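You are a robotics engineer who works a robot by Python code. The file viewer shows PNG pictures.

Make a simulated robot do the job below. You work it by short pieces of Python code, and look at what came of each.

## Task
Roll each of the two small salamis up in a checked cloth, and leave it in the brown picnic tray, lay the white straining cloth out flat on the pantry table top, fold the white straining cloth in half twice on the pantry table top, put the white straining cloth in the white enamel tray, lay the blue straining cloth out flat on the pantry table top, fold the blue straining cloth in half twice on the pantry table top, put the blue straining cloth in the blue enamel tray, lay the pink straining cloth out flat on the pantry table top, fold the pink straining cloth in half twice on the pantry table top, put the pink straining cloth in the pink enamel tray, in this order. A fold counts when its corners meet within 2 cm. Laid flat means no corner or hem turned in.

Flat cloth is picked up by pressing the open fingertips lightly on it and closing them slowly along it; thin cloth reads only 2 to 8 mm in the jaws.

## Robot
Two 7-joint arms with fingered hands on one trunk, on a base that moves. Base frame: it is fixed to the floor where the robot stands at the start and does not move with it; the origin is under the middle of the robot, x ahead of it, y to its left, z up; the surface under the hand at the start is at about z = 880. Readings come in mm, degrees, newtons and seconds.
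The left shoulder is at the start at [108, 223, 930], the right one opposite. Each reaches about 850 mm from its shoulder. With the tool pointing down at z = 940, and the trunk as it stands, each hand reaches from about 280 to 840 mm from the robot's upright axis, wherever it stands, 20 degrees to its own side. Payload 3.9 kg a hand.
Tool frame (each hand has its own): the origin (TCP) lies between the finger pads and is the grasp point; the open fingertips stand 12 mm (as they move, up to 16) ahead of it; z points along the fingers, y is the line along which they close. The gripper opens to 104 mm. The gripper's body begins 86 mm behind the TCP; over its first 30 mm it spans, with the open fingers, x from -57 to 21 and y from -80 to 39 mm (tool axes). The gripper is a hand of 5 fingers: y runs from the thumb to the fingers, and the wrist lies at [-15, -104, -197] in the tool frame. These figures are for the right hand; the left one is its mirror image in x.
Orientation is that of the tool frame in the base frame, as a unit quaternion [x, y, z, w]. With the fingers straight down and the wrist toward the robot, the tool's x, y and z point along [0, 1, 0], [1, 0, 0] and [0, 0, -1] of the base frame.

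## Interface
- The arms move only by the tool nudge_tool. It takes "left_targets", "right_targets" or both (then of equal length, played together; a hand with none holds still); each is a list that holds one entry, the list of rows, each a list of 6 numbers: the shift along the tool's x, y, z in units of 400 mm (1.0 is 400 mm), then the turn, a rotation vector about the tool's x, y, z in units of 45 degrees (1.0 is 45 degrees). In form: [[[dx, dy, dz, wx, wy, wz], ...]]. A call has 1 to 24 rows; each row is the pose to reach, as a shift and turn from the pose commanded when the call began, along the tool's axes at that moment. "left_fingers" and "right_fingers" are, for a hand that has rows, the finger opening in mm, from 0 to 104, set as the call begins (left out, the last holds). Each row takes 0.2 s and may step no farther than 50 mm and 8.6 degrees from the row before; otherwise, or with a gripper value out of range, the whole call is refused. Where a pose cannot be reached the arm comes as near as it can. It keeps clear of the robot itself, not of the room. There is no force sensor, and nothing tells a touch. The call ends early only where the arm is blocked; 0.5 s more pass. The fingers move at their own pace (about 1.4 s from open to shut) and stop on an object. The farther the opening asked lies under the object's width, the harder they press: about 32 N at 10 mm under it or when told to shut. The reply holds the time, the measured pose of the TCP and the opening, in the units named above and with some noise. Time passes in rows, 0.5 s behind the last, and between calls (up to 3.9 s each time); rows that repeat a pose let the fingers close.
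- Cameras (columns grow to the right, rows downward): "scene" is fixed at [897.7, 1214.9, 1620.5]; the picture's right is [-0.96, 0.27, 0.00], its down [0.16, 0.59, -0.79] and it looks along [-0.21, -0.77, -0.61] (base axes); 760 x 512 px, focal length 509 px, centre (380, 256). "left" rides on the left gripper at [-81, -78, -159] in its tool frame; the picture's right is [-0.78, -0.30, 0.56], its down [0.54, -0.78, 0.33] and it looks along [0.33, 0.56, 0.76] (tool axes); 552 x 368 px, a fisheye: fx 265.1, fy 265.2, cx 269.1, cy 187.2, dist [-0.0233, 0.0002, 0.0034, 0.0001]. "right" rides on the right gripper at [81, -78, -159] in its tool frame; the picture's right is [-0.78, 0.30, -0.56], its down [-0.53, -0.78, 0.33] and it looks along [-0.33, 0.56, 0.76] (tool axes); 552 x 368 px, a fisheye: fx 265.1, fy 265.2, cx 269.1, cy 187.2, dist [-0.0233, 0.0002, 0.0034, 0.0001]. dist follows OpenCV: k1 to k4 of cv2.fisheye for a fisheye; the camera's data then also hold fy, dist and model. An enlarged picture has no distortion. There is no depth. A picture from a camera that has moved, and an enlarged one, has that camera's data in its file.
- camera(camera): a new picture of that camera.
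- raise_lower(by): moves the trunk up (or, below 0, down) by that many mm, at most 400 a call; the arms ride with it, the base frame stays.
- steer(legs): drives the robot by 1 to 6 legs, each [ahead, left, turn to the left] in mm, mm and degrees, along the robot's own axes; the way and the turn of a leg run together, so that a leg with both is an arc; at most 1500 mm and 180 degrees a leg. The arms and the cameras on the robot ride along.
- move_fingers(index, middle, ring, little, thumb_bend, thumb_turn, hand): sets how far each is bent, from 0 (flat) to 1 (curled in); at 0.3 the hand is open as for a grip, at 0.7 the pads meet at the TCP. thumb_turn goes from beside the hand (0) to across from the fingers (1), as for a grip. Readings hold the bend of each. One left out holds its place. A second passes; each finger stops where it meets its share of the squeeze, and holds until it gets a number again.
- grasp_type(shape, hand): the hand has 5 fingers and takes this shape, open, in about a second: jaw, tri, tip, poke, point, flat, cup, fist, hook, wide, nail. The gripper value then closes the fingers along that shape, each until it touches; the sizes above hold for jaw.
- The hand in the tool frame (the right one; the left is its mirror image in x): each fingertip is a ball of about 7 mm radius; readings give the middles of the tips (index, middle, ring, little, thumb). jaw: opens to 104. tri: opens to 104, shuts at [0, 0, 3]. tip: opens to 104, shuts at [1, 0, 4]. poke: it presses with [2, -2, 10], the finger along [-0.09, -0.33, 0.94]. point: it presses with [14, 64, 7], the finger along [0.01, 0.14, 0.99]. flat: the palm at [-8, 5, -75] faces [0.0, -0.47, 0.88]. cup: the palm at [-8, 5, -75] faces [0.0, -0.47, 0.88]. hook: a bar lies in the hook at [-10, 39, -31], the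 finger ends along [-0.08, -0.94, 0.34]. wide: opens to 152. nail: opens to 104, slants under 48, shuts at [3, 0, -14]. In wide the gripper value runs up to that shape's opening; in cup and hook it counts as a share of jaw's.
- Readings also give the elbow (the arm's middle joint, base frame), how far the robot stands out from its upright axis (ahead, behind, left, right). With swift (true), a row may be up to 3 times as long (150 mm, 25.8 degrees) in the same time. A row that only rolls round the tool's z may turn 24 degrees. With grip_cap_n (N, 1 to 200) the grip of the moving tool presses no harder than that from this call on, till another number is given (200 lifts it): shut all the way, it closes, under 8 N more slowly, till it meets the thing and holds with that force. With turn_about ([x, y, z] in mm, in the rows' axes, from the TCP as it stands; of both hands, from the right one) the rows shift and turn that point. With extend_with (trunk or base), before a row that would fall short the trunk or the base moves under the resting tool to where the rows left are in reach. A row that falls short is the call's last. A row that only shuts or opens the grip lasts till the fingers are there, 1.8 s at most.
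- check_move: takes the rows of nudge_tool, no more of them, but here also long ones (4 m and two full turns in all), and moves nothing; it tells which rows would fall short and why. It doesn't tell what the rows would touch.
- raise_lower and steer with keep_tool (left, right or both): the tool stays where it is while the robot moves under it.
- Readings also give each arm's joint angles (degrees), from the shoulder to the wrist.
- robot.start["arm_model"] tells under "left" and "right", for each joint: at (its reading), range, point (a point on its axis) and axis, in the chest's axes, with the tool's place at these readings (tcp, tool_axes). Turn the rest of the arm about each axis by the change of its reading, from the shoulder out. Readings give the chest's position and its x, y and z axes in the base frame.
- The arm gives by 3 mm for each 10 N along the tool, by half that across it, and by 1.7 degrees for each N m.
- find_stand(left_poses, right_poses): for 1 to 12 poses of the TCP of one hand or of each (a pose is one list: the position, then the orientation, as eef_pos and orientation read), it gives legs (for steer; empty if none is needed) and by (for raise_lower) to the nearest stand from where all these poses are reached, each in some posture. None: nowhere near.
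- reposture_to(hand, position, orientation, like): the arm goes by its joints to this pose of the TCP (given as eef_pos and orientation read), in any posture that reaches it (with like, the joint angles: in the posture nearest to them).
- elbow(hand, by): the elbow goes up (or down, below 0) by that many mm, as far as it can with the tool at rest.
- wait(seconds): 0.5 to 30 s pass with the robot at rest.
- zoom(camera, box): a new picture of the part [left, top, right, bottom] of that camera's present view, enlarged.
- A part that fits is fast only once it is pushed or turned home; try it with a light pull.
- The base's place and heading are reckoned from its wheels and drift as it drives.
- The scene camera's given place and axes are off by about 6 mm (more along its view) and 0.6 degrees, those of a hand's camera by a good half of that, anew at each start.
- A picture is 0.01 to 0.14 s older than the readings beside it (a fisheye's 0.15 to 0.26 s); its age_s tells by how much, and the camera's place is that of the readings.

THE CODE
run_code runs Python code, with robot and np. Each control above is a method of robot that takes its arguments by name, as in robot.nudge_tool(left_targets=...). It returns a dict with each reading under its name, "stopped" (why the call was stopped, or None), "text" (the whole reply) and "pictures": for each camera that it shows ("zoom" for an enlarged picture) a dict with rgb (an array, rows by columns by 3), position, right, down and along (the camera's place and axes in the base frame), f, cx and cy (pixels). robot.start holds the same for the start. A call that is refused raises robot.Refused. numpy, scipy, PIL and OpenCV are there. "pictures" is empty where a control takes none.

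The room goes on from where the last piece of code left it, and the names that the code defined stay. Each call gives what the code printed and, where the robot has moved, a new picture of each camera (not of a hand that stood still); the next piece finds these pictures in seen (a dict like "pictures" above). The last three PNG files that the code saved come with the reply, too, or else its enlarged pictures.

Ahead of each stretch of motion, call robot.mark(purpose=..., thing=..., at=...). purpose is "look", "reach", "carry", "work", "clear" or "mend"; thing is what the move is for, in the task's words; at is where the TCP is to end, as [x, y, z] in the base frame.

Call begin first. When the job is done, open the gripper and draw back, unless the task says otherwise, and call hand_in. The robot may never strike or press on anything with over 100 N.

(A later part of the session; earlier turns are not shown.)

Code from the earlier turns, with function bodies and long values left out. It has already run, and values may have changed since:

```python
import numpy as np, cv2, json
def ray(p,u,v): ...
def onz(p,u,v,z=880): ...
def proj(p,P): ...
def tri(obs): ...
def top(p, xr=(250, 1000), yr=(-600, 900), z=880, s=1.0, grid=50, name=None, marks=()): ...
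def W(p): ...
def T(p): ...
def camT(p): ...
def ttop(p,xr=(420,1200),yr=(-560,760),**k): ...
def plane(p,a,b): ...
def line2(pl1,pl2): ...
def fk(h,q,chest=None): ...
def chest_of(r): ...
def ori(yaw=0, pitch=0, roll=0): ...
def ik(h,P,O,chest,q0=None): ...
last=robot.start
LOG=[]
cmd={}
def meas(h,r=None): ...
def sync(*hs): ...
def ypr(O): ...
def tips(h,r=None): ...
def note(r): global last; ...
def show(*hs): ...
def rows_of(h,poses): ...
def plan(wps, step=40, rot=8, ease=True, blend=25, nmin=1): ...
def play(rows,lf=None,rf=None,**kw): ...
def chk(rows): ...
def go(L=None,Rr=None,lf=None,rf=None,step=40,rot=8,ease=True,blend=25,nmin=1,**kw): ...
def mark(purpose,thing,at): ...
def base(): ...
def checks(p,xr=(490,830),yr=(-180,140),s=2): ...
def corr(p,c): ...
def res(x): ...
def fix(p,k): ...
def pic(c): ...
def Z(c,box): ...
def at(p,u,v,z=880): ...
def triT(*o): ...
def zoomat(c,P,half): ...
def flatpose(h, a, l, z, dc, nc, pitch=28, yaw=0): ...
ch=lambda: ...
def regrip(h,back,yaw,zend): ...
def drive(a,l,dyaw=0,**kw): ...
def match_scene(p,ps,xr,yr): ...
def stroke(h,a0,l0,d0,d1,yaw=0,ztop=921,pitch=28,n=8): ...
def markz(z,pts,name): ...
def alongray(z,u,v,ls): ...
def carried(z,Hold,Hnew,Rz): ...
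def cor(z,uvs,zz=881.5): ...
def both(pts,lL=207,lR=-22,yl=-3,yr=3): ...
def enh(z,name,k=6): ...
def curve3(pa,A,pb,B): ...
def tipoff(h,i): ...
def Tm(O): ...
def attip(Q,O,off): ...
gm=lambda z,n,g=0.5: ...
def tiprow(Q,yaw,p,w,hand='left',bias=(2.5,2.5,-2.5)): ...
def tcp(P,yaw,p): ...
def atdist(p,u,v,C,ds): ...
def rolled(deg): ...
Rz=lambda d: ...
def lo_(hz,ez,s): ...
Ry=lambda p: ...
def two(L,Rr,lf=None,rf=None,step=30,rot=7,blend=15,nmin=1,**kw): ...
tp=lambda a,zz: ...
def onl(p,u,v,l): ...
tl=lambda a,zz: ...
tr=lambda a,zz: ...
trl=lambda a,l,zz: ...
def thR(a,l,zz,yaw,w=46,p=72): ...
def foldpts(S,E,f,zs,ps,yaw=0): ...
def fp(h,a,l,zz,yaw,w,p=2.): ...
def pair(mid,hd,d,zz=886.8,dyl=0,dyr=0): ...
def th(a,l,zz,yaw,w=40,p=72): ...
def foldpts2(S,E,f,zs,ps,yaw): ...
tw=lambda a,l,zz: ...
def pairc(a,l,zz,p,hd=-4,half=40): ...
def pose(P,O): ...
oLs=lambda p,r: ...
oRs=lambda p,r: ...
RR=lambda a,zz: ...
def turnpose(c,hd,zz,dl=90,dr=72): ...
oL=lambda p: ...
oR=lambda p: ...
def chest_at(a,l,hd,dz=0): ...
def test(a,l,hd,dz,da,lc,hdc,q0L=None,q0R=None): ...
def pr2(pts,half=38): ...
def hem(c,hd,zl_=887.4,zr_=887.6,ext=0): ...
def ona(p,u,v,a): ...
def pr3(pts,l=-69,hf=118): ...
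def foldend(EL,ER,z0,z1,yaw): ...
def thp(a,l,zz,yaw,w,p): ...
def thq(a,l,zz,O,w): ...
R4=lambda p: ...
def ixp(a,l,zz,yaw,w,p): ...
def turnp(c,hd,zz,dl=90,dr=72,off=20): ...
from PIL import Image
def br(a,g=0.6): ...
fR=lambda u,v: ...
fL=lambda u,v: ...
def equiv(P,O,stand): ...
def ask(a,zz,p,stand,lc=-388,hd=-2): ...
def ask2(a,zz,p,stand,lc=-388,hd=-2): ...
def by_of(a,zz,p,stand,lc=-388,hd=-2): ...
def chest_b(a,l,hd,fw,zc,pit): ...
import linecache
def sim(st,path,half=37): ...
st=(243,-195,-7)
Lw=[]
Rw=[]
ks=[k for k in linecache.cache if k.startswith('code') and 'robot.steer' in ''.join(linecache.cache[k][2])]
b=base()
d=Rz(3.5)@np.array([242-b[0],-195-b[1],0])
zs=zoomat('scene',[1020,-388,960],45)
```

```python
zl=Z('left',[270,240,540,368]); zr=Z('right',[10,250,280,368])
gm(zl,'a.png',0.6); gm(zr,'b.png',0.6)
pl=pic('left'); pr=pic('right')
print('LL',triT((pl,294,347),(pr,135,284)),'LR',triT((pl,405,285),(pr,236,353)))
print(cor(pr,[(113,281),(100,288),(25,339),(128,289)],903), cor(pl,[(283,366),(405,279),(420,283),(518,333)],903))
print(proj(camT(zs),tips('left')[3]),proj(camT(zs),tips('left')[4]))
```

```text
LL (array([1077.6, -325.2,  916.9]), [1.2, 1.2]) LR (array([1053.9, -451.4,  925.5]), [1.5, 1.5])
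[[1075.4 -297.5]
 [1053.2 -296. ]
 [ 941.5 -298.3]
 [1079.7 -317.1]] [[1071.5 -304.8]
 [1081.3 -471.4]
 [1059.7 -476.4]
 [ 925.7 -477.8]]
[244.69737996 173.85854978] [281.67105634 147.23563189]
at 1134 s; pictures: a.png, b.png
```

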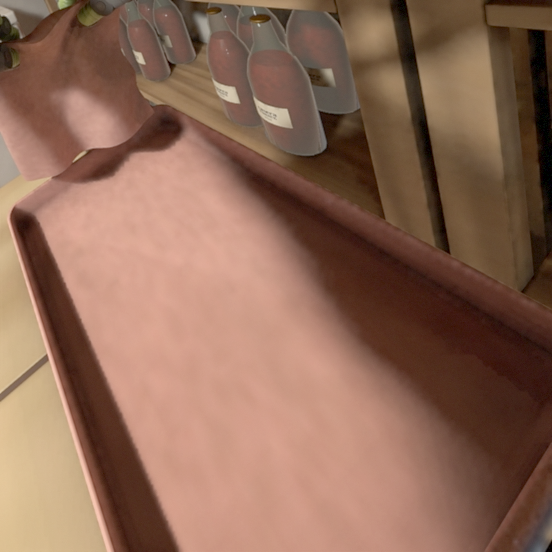

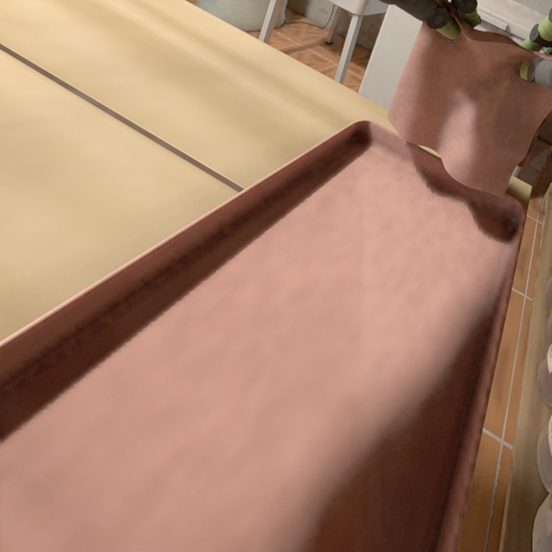

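```python
print(onl(zs,335,394,-325),onl(zs,358,365,-345),onl(zs,354,316,-451),onl(zs,354,316,-430),onl(zs,275,376,-325))
print(triT((zl,153,110),(zr,504,197)),triT((zl,22,178),(zr,398,133)))
C0,A0=ch(); b0=base()
st=tuple(b0)
BL=np.array([2.5,3.7,-5.]); BR=np.array([2.2,-0.4,2.2])
for amax in (1096,1102):
    path=[(1085,-388,1044,47,-2),(amax,-388,1036,49,-2),(amax,-388,1016,49,-2),(1082,-388,1005,48,-1),(1058,-388,996,44,0),(1014,-388,963,40,0),(979,-388,938,35,0),(957,-388,926,32,0),(949,-388,918,30,0),(923,-388,927,30,0),(907,-386,975,32,0)]
    sim(st,path)
```

```text
[1059.9 -325.   924.9] [1045.3 -345.   927. ] [1035.5 -451.   900.5] [1036.7 -430.   910.8] [1083.5 -325.   940.7]
(array([1057.3, -452.9,  922.9]), [1.7, 1.7]) (array([1121.5, -318.4,  871.8]), [4.1, 4.1])
(pa, A, pb, B)
(1085, 1044, 47) 0/0 [112   0 -97  35  38 -15  74] [ 121   14 -138   34   52   22   94] [ 666.  -43. 1066.] [ 591. -533. 1105.]
(1096, 1036, 49) 0/0 [109  -2 -96  29  34 -11  75] [ 117   12 -137   27   52   25   93] [ 665.  -58. 1054.] [ 601. -520. 1084.]
(1096, 1016, 49) 0/0 [106  -2 -90  30  25 -11  78] [ 115   13 -134   28   53   24   88] [ 667.  -54. 1038.] [ 601. -525. 1075.]
(1082, 1005, 48) 0/0 [104   2 -86  41  17 -19  82] [ 117   17 -131   37   54   22   82] [ 671.  -31. 1027.] [ 592. -548. 1082.]
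(1058, 996, 44) 0/0 [105   6 -87  51  21 -27  82] [ 121   21 -132   47   54   19   83] [ 674.   -9. 1030.] [ 577. -569. 1101.]
(1014, 963, 40) 0/0 [102  12 -86  67  18 -37  86] [ 121   32 -124   65   54    9   74] [ 675.   22. 1014.] [ 549. -618. 1095.]
(979, 938, 35) 0/0 [101  14 -87  75  21 -43  88] [ 122   36 -125   75   54    5   74] [ 674.   38. 1008.] [ 531. -640. 1099.]
(957, 926, 32) 0/0 [100  16 -87  80  23 -47  89] [ 124   39 -126   80   54    2   75] [ 673.   45. 1006.] [ 519. -650. 1103.]
(949, 918, 30) 0/0 [100  16 -87  81  25 -48  89] [ 126   39 -129   81   55    3   76] [ 673.   47. 1005.] [ 517. -649. 1110.]
(923, 927, 30) 0/0 [101  18 -86  88  24 -53  91] [ 127   44 -126   89   53   -2   75] [ 672.   56. 1008.] [ 497. -670. 1107.]
(907, 975, 32) 0/0 [105  18 -85  92  27 -57  90] [ 135   45 -129   93   56   -3   76] [ 671.   61. 1033.] [ 476. -673. 1136.]
every row is in reach

(1085, 1044, 47) 0/0 [112   0 -97  35  38 -15  74] [ 121   14 -138   34   52   22   94] [ 666.  -43. 1066.] [ 591. -533. 1105.]
(1102, 1036, 49) 0/0 [ 110   -5 -103   23   47   -7   69] [ 115    9 -140   19   50   28   99] [ 660.  -74. 1057.] [ 608. -504. 1070.]
(1102, 1016, 49) 0/0 [107  -4 -94  25  33  -8  74] [ 113   10 -137   21   52   27   93] [ 663.  -68. 1040.] [ 608. -510. 1064.]
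(1082, 1005, 48) 0/0 [104   2 -86  41  17 -19  82] [ 117   17 -130   37   54   21   82] [ 671.  -31. 1026.] [ 592. -548. 1082.]
(1058, 996, 44) 0/0 [104   6 -86  51  21 -27  82] [ 121   21 -132   47   54   19   83] [ 674.   -9. 1028.] [ 577. -570. 1101.]
(1014, 963, 40) 0/0 [101  12 -86  67  18 -37  86] [ 121   32 -124   65   53    9   75] [ 675.   22. 1013.] [ 549. -618. 1095.]
(979, 938, 35) 0/0 [100  14 -86  75  21 -44  87] [ 122   36 -125   75   54    5   74] [ 674.   37. 1006.] [ 531. -640. 1098.]
(957, 926, 32) 0/0 [100  16 -86  80  23 -47  88] [ 124   39 -126   80   54    2   75] [ 673.   45. 1004.] [ 519. -650. 1103.]
(949, 918, 30) 0/0 [100  16 -86  81  25 -48  88] [ 126   39 -129   81   55    3   77] [ 673.   47. 1003.] [ 517. -649. 1110.]
(923, 927, 30) 0/0 [100  18 -86  88  24 -53  90] [ 127   44 -126   89   53   -2   75] [ 672.   55. 1006.] [ 497. -669. 1107.]
(907, 975, 32) 0/0 [105  18 -84  92  27 -57  89] [ 135   45 -129   93   55   -3   76] [ 671.   61. 1031.] [ 476. -673. 1136.]
every row is in reach
at 1134 s; pictures: scene
```

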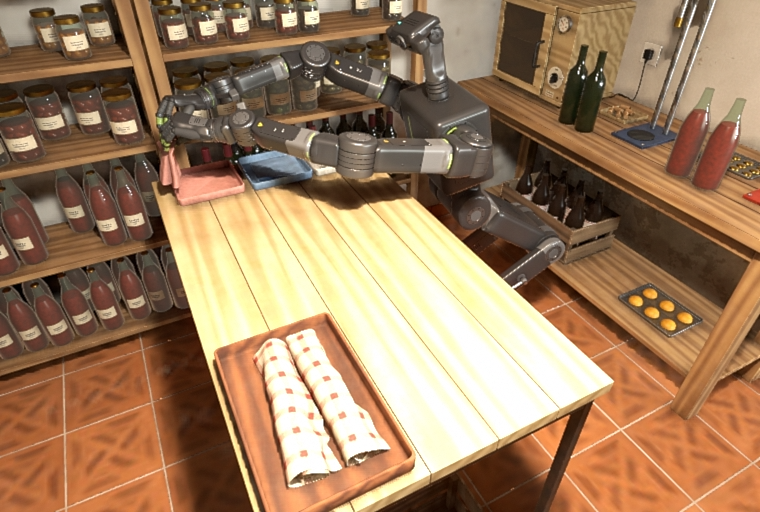

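```python
mark('carry','pink straining cloth',[949,-388,918])
two(*pr2([(1088,-388,1044,47,-2),(1098,-388,1036,49,-2),(1098,-388,1020,49,-2),(1086,-388,1009,48,-1),(1061,-388,998,44,0),(1017,-388,965,40,0),(997,-388,951,38,0)],37.3),step=18,blend=6)
show(); print(last['stands out'])
zs=zoomat('scene',[990,-388,915],42); gm(zs,'c.png',0.7)
```

```text
left P [ 997.4 -348.8  953. ] ypr [-24.5  40.6 -14.3] err [ 2.9  5.6 -3. ] w 0.0 elb [ 673.   35. 1004.] q [100, 14, -84, 72, 21, -41, 82]
right P [ 997.  -425.8  950.3] ypr [23.3 41.2 15.2] err [ 2.2 -0.9  1.5] w 0.1 elb [ 536. -635. 1088.] q [120, 36, -120, 71, 44, 4, 80]
[802.0, 433.0, 351.0, 480.0]
at 1138 s; pictures: scene, right, left, c.png
```

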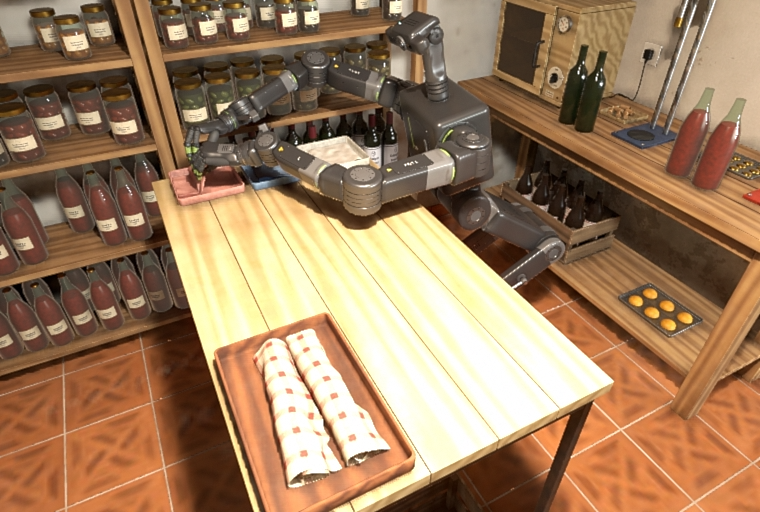

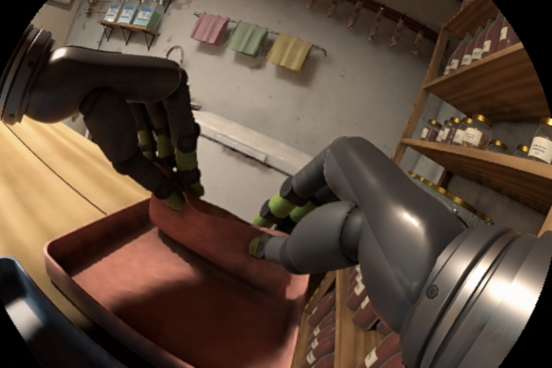

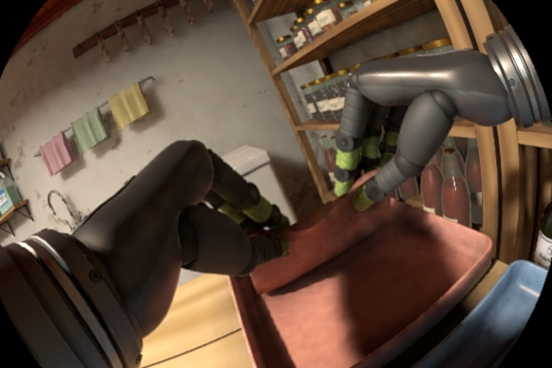

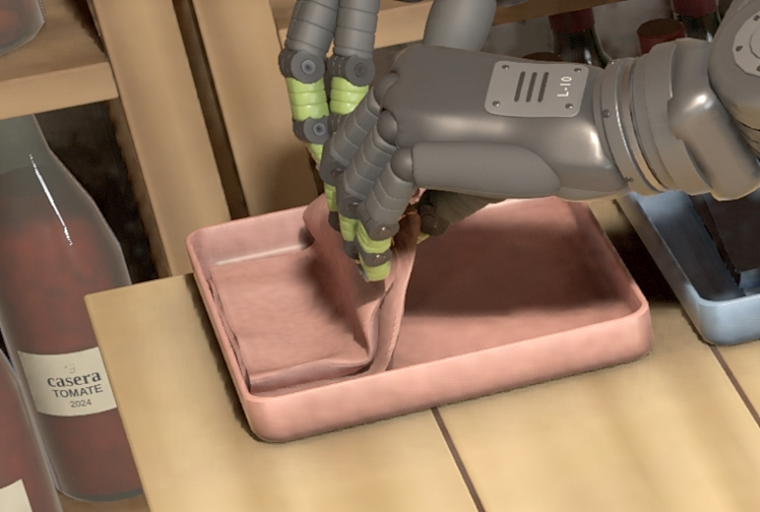

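```python
BL=np.array([2.3,5.6,-3.5]); BR=np.array([2.0,-0.7,1.8])
mark('carry','pink straining cloth',[949,-388,918])
two(*pr2([(979,-388,938,35,0),(957,-388,926,32,0),(949,-388,918,30,0)],37.3),step=16,blend=8)
show(); print(last['stands out']); print(tips('left').round(1)); print(tips('right').round(1))
zs=zoomat('scene',[985,-388,905],34); gm(zs,'c.png',0.7)
```

```text
left P [ 950.3 -349.8  918.2] ypr [-22.2  33.1 -17.3] err [ 3.6  6.5 -3.3] w 0.0 elb [668.  52. 997.] q [98, 16, -83, 82, 26, -49, 83]
right P [ 949.3 -425.6  919.2] ypr [21.1 33.7 18.3] err [ 2.3 -1.   3. ] w 0.1 elb [ 516. -653. 1106.] q [126, 40, -128, 82, 47, 1, 84]
[759.0, 433.0, 362.0, 501.0]
[[ 952.4 -360.9  920. ]
 [ 960.8 -342.8  913.2]
 [ 959.8 -325.   909.4]
 [ 963.1 -307.1  916. ]
 [ 944.1 -351.9  911. ]]
[[ 954.2 -417.4  919.7]
 [ 959.8 -433.1  912.9]
 [ 958.8 -450.1  910.3]
 [ 960.9 -467.8  916.8]
 [ 943.2 -425.1  909.8]]
at 1139 s; pictures: scene, right, left, c.png
```

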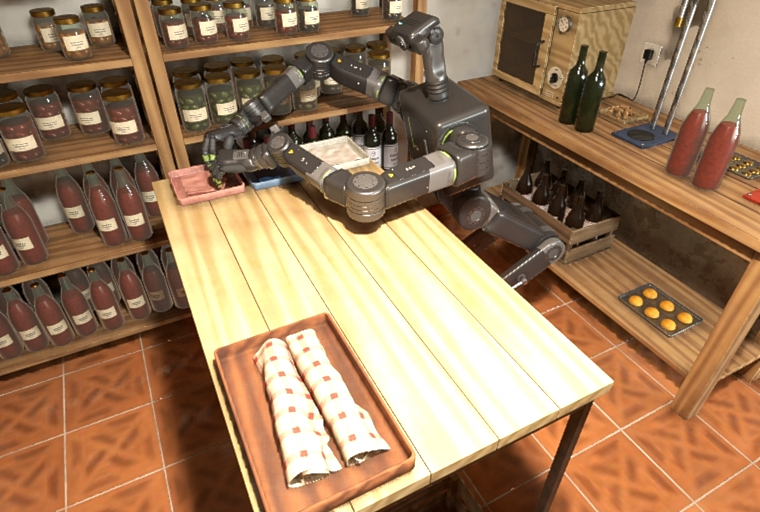

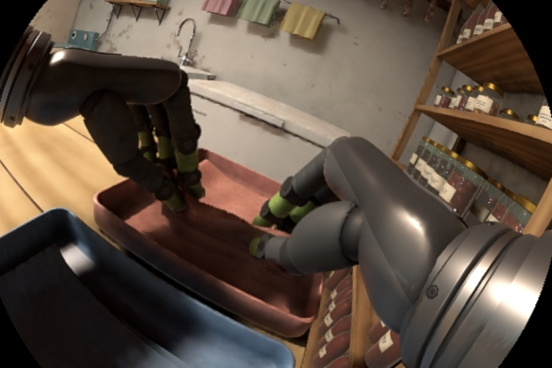

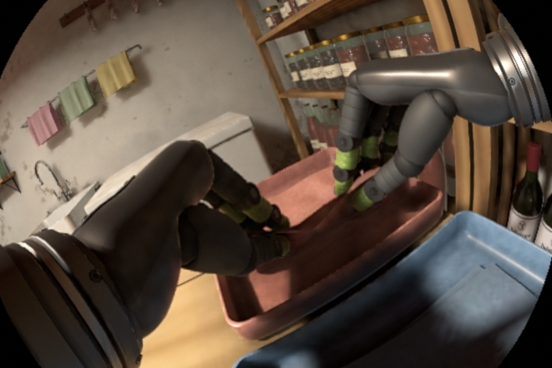

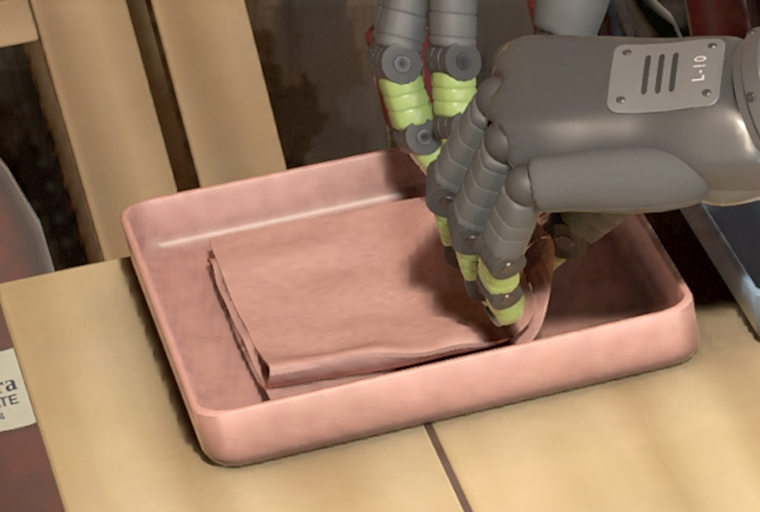

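```python
BL=np.array([3.4,6.4,-3.4]); BR=np.array([2.3,-1,2.8])
mark('clear','pink straining cloth',[922,-388,928])
two(*pr2([(949,-388,918,30,0)],37.3),lf=20,rf=20,nmin=2)
two(*pr2([(936,-388,920,29,0),(923,-388,927,28,0)],37.3),step=16,blend=8)
show(); print(last['stands out']); print(tips('left').round(1)); print(tips('right').round(1))
zs=zoomat('scene',[985,-388,905],34); gm(zs,'c.png',0.7)
```

```text
left P [ 922.3 -349.3  926.6] ypr [-21.6  31.4 -18.1] err [ 2.7  7.8 -3.8] w 20.8 elb [ 668.   56. 1001.] q [99, 17, -82, 88, 27, -54, 85]
right P [ 923.7 -426.2  926.5] ypr [20.6 31.6 19. ] err [ 3.  -1.9  2.3] w 20.6 elb [ 497. -659. 1123.] q [131, 42, -132, 88, 48, -1, 85]
[746.0, 433.0, 367.0, 511.0]
[[ 936.  -359.5  933.6]
 [ 942.5 -344.4  928.3]
 [ 946.7 -327.7  925.8]
 [ 948.1 -308.8  932. ]
 [ 908.1 -347.8  915.7]]
[[ 938.2 -417.2  933.8]
 [ 943.9 -431.9  927.9]
 [ 947.2 -448.3  925.7]
 [ 950.4 -466.9  931.3]
 [ 909.3 -426.8  914.7]]
at 1142 s; pictures: scene, right, left, c.png
```

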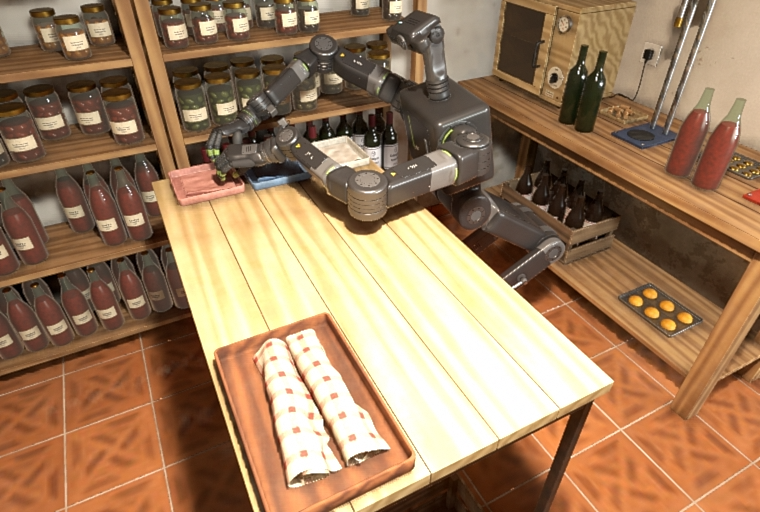

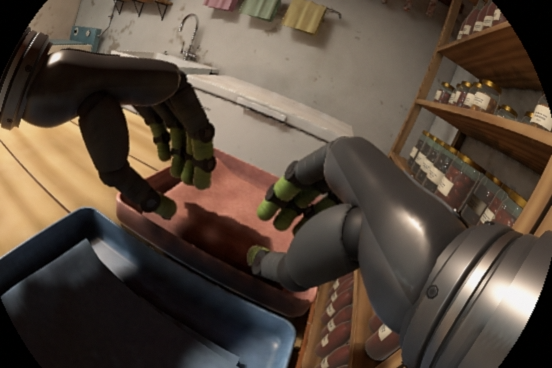

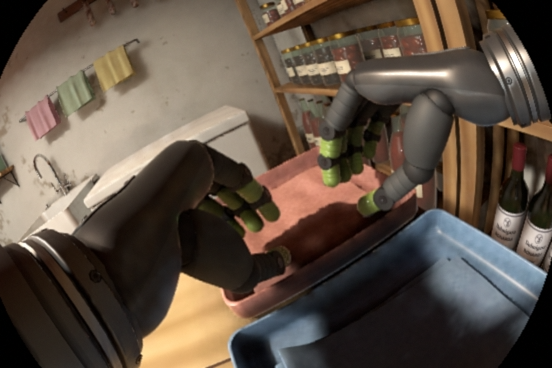

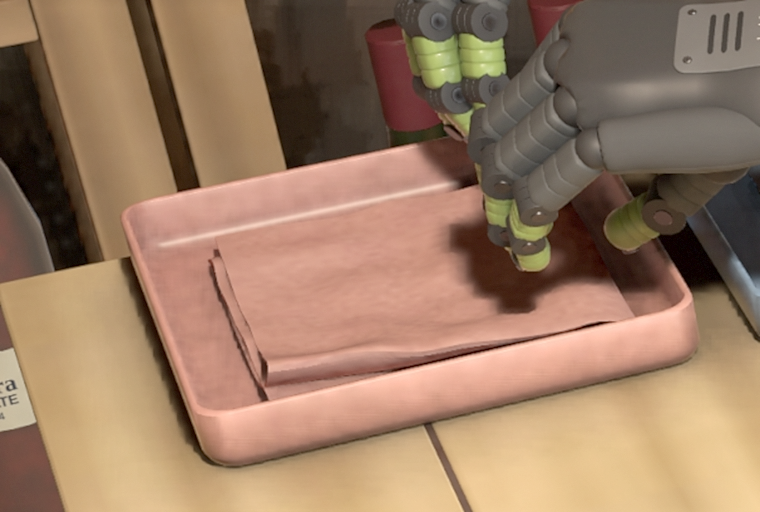

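```python
mark('clear','pink straining cloth',[923,-388,1105])
e0={h:(meas(h),cmd[h]) for h in cmd}
r=note(robot.raise_lower(by=180))
for h in cmd:
    (Pm,Om),(Pc,Oc)=e0[h]; Pn,On=meas(h); cmd[h]=(Pn+(Pc-Pm),Oc@Om.T@On)
show(); print(last['stands out'],ch()[0].round())
zs=zoomat('scene',[980,-388,890],26); gm(zs,'c.png',0.7)
z2=zoomat('scene',[680,-385,890],45); gm(z2,'b.png',0.7)
```

```text
left P [ 923.1 -349.4 1105.6] ypr [-21.5  30.9 -17.9] err [ 2.7  7.8 -3.8] w 20.8 elb [ 592.  -12. 1086.] q [66, 2, -46, 71, 18, -54, 49]
right P [ 923.9 -426.1 1105.4] ypr [20.8 31.8 18.9] err [ 3.  -1.9  2.3] w 20.6 elb [ 482. -608. 1318.] q [116, 31, -138, 71, 48, 10, 92]
[747.0, 351.0, 297.0, 459.0] [ 227. -195. 1212.]
at 1144 s; pictures: scene, right, left, c.png, b.png
```

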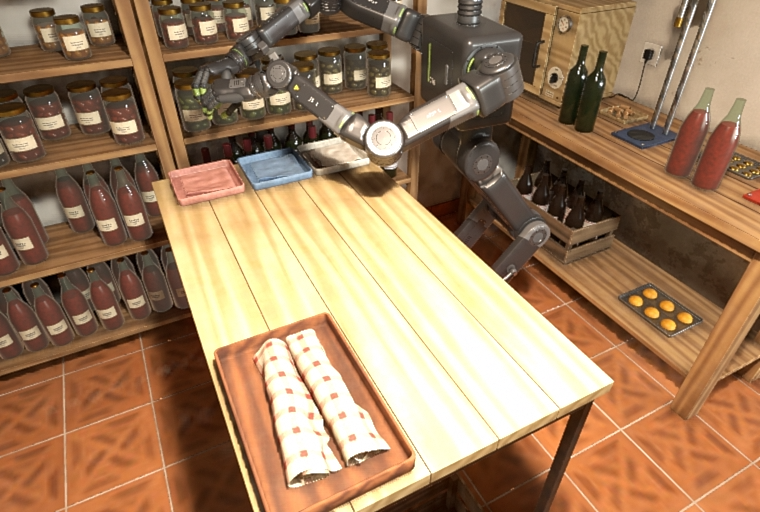

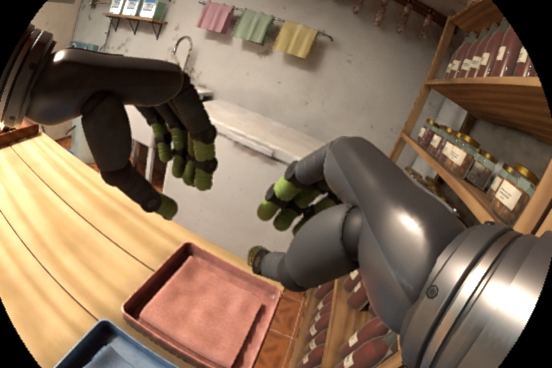

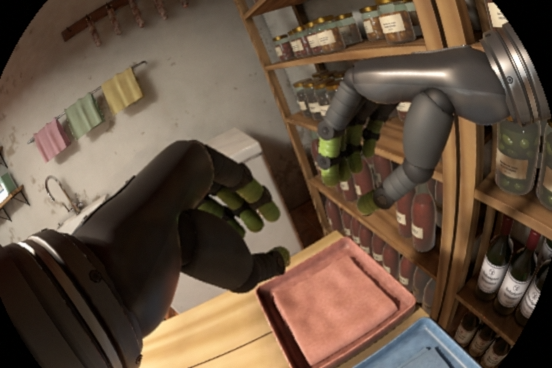

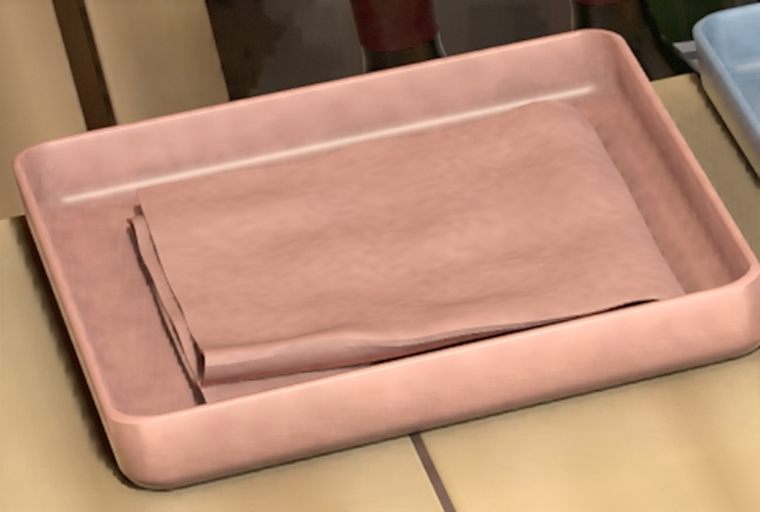

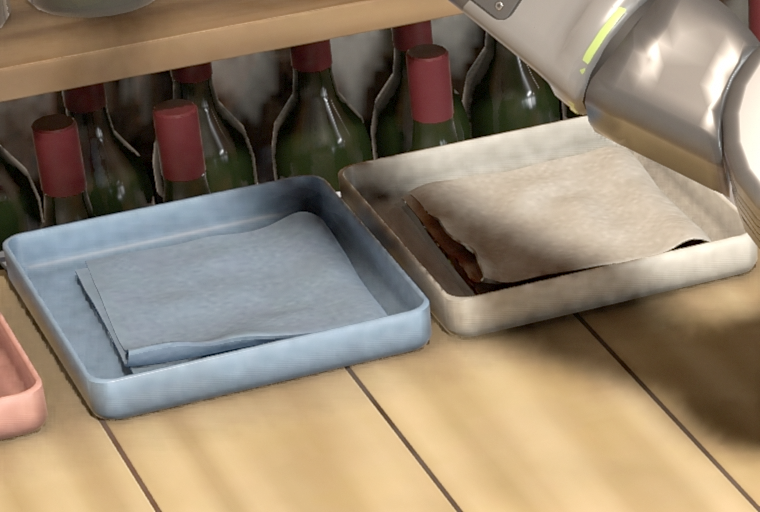

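```python
za=zoomat('right',[985,-388,890],75); zb=zoomat('left',[985,-388,890],75)
Image.fromarray(np.hstack([br(za['rgb'],0.8),br(zb['rgb'],0.8)])).save('a.png')
zc=zoomat('right',[1048,-452,890],16); zd=zoomat('left',[1048,-452,890],16)
Image.fromarray(np.hstack([br(zc['rgb'],0.8),br(zd['rgb'],0.8)])).save('b.png')
print(cor(zs,[(127,221),(140,190)],885), onl(zs,140,190,-452))
```

```text
[[1042.6 -453.7]
 [1035.7 -471.9]] [1036.8 -452.   894.9]
at 1144 s; pictures: a.png, b.png
```

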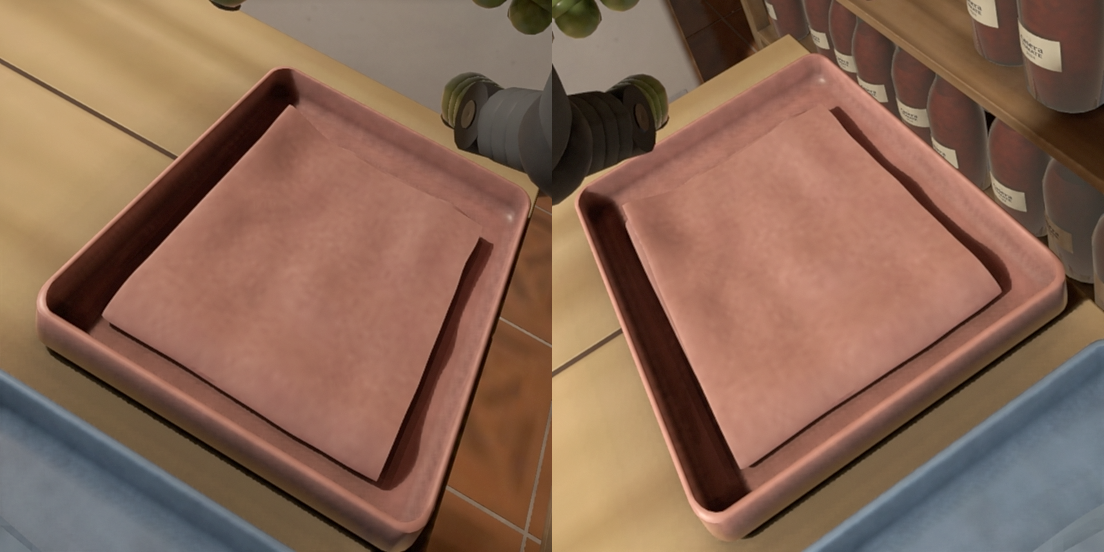

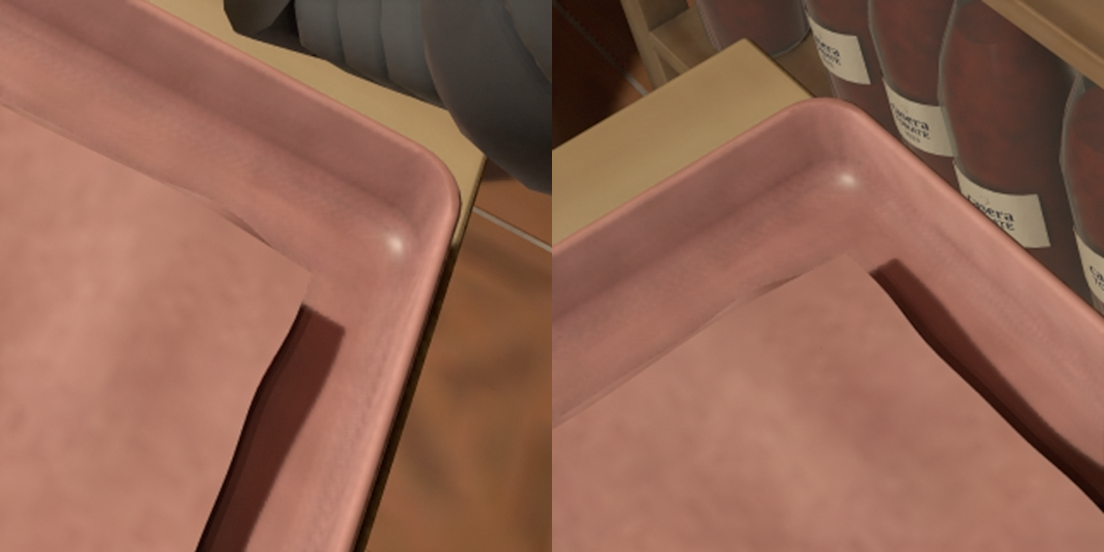

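```python
b=base(); d=Rz(-3.6)@np.array([70-b[0],-95-b[1],0])
mark('clear','pink straining cloth',[760,-200,1105])
drive(b[0]+d[0],b[1]+d[1],-b[2])
show(); print(last['stands out'])
za=zoomat('left',[680,-385,890],70); gm(za,'a.png',0.8)
z2=zoomat('scene',[590,-385,890],24); gm(z2,'b.png',0.8)
z3=zoomat('scene',[778,-385,890],24); gm(z3,'c.png',0.8)
```

```text
base [ 64.7 -91.5   0.1]
left P [ 753.8 -162.5 1105.8] ypr [-14.7  30.9 -18. ] err [ 2.7  7.8 -3.8] w 20.8 elb [ 387.  131. 1090.] q [67, 2, -46, 71, 18, -54, 49]
right P [ 763.4 -237.6 1105.7] ypr [27.5 31.5 18.9] err [ 3.  -1.9  2.3] w 20.6 elb [ 350. -469. 1318.] q [116, 31, -138, 71, 48, 10, 92]
[746.0, 351.0, 298.0, 459.0]
at 1147 s; pictures: scene, right, left, a.png, b.png, c.png
```

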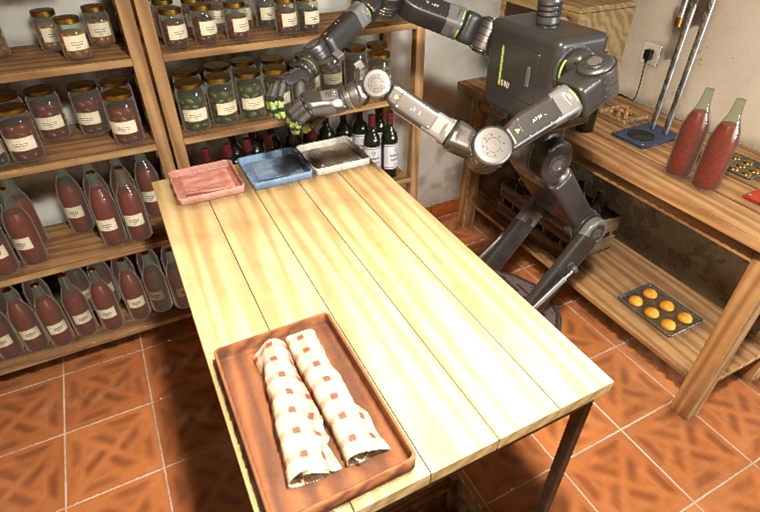

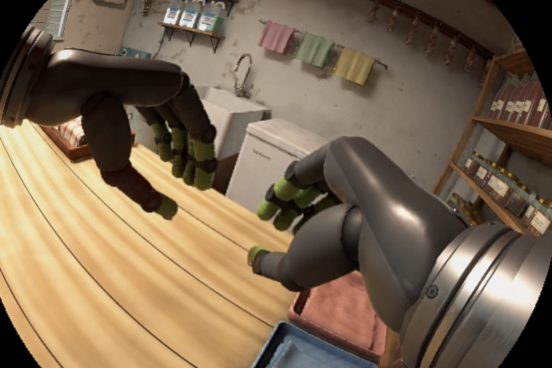

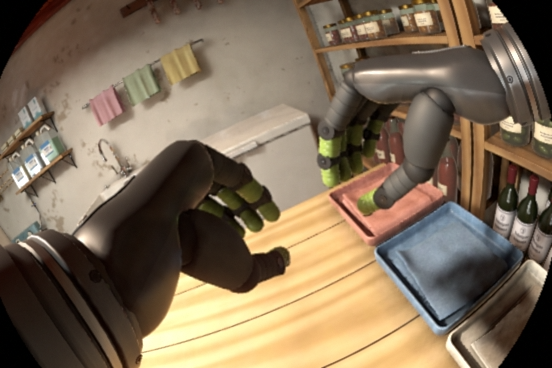

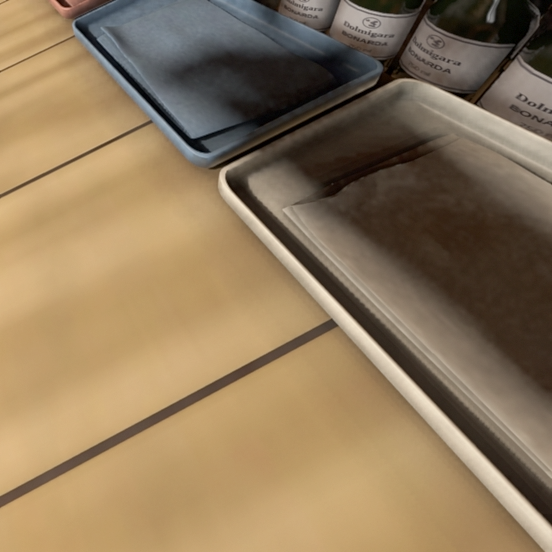

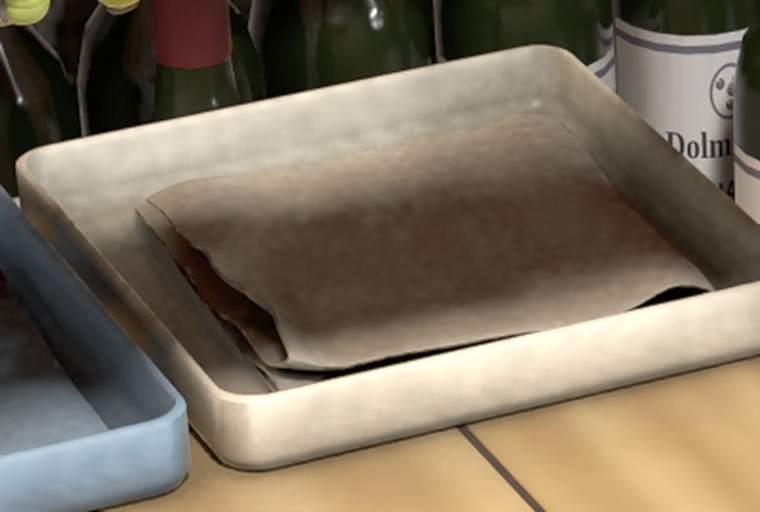

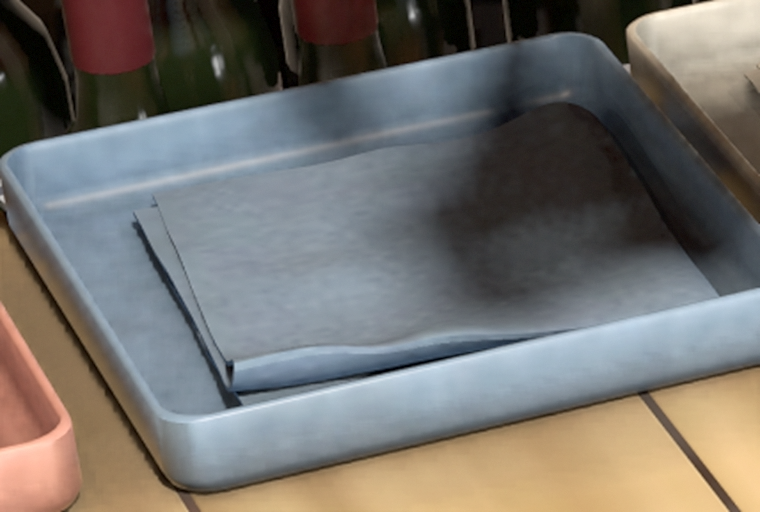

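```python
mark('clear','hands',[540,-90,1110])
two([((560,20,1112),ori(-14,24,-8))],[((560,-215,1112),ori(22,24,8))],lf=90,rf=90,step=36)
show(); print(last['stands out'])
z1=zoomat('scene',[780,-385,890],62); gm(z1,'a.png',0.85)
z2=Z('scene',[190,300,470,512]); gm(z2,'b.png',1.0)
z3=zoomat('scene',[590,-385,890],22); gm(z3,'c.png',0.9)
```

```text
left P [ 562.3   23.5 1113.9] ypr [-14.6  24.   -7.1] err [ 5.7  9.9 -1.5] w 89.9 elb [ 308.  317. 1065.] q [54, 37, -37, 126, 35, -84, 47]
right P [ 560.3 -213.7 1112.2] ypr [21.7 24.2  8.2] err [2.6 0.3 3. ] w 90.2 elb [ 260. -563. 1321.] q [126, 53, -124, 125, 42, -37, 87]
[561.0, 352.0, 487.0, 548.0]
at 1149 s; pictures: scene, right, left, a.png, b.png, c.png
```

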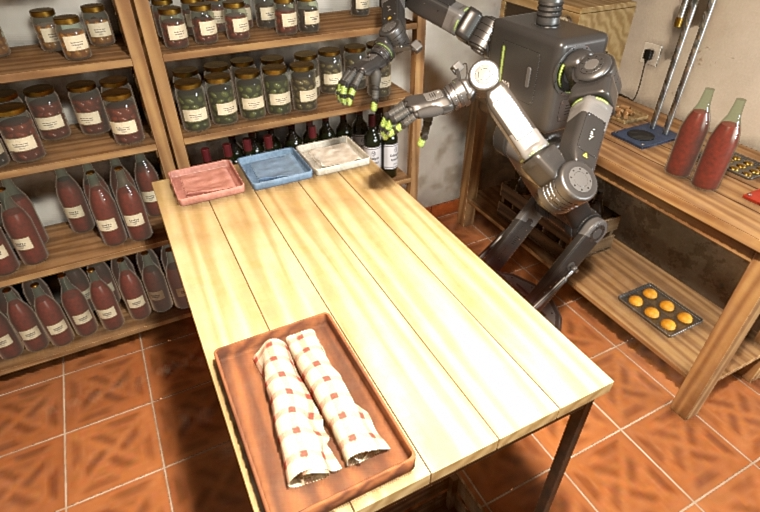

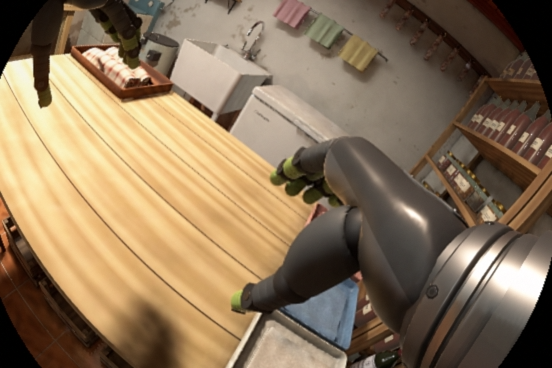

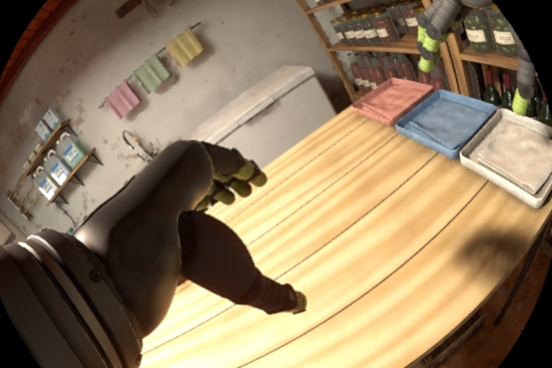

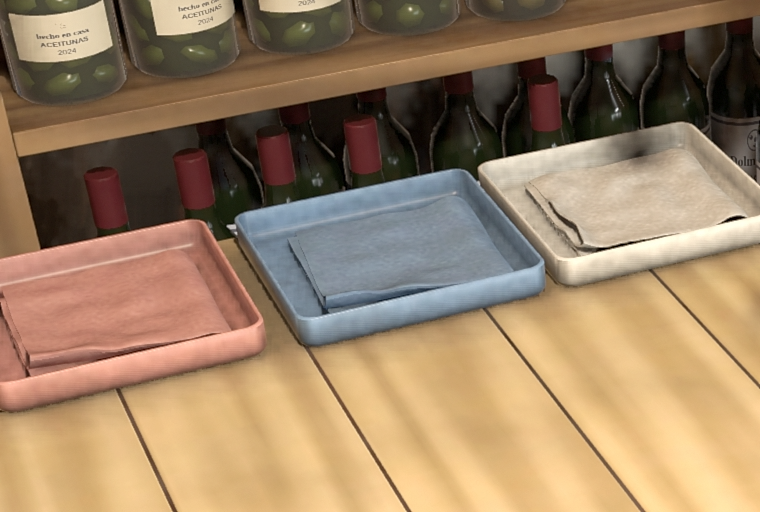

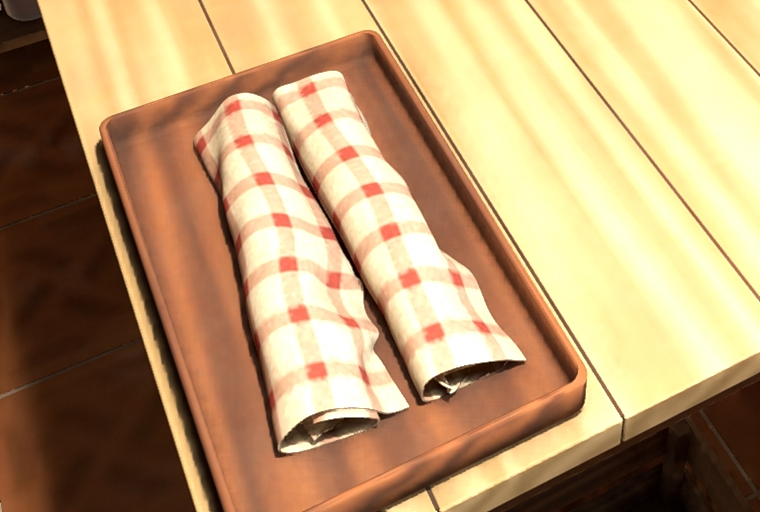

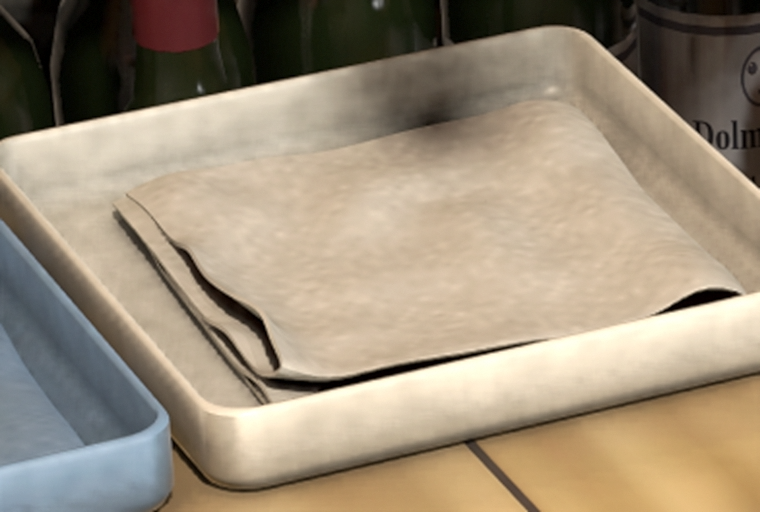

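```python
za=zoomat('left',[650,-322,890],12); zb=zoomat('right',[650,-322,890],18)
Image.fromarray(np.hstack([br(za['rgb'],0.9),br(zb['rgb'],0.9)])).save('a.png')
z4=zoomat('scene',[640,-322,890],9); gm(z4,'b.png',0.9)
z5=zoomat('scene',[835,-447,890],9); gm(z5,'c.png',0.9)
```

```text
at 1149 s; pictures: a.png, b.png, c.png
```

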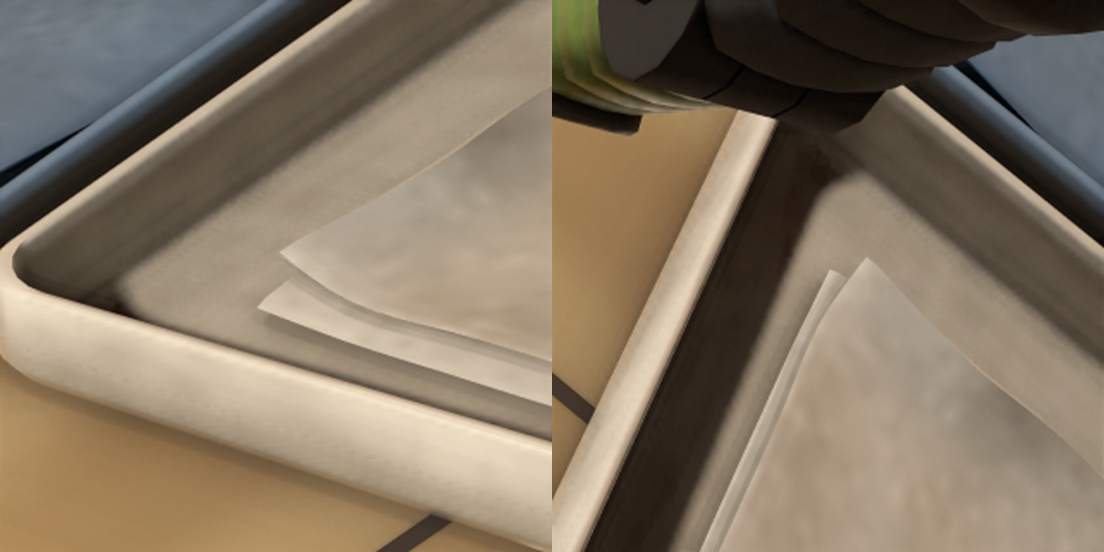

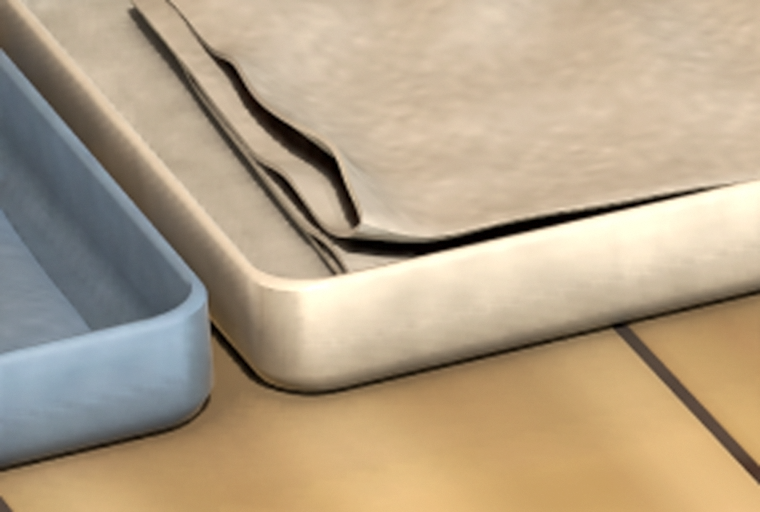

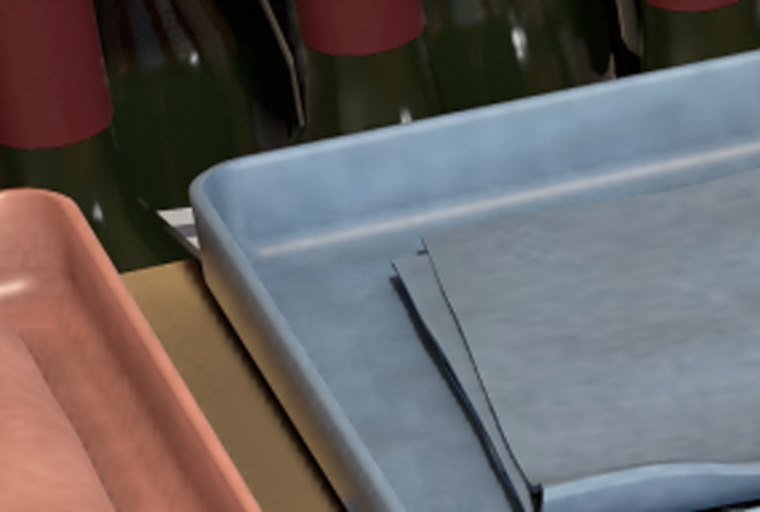

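Request:
hand_in()

```text
Handed in.
```

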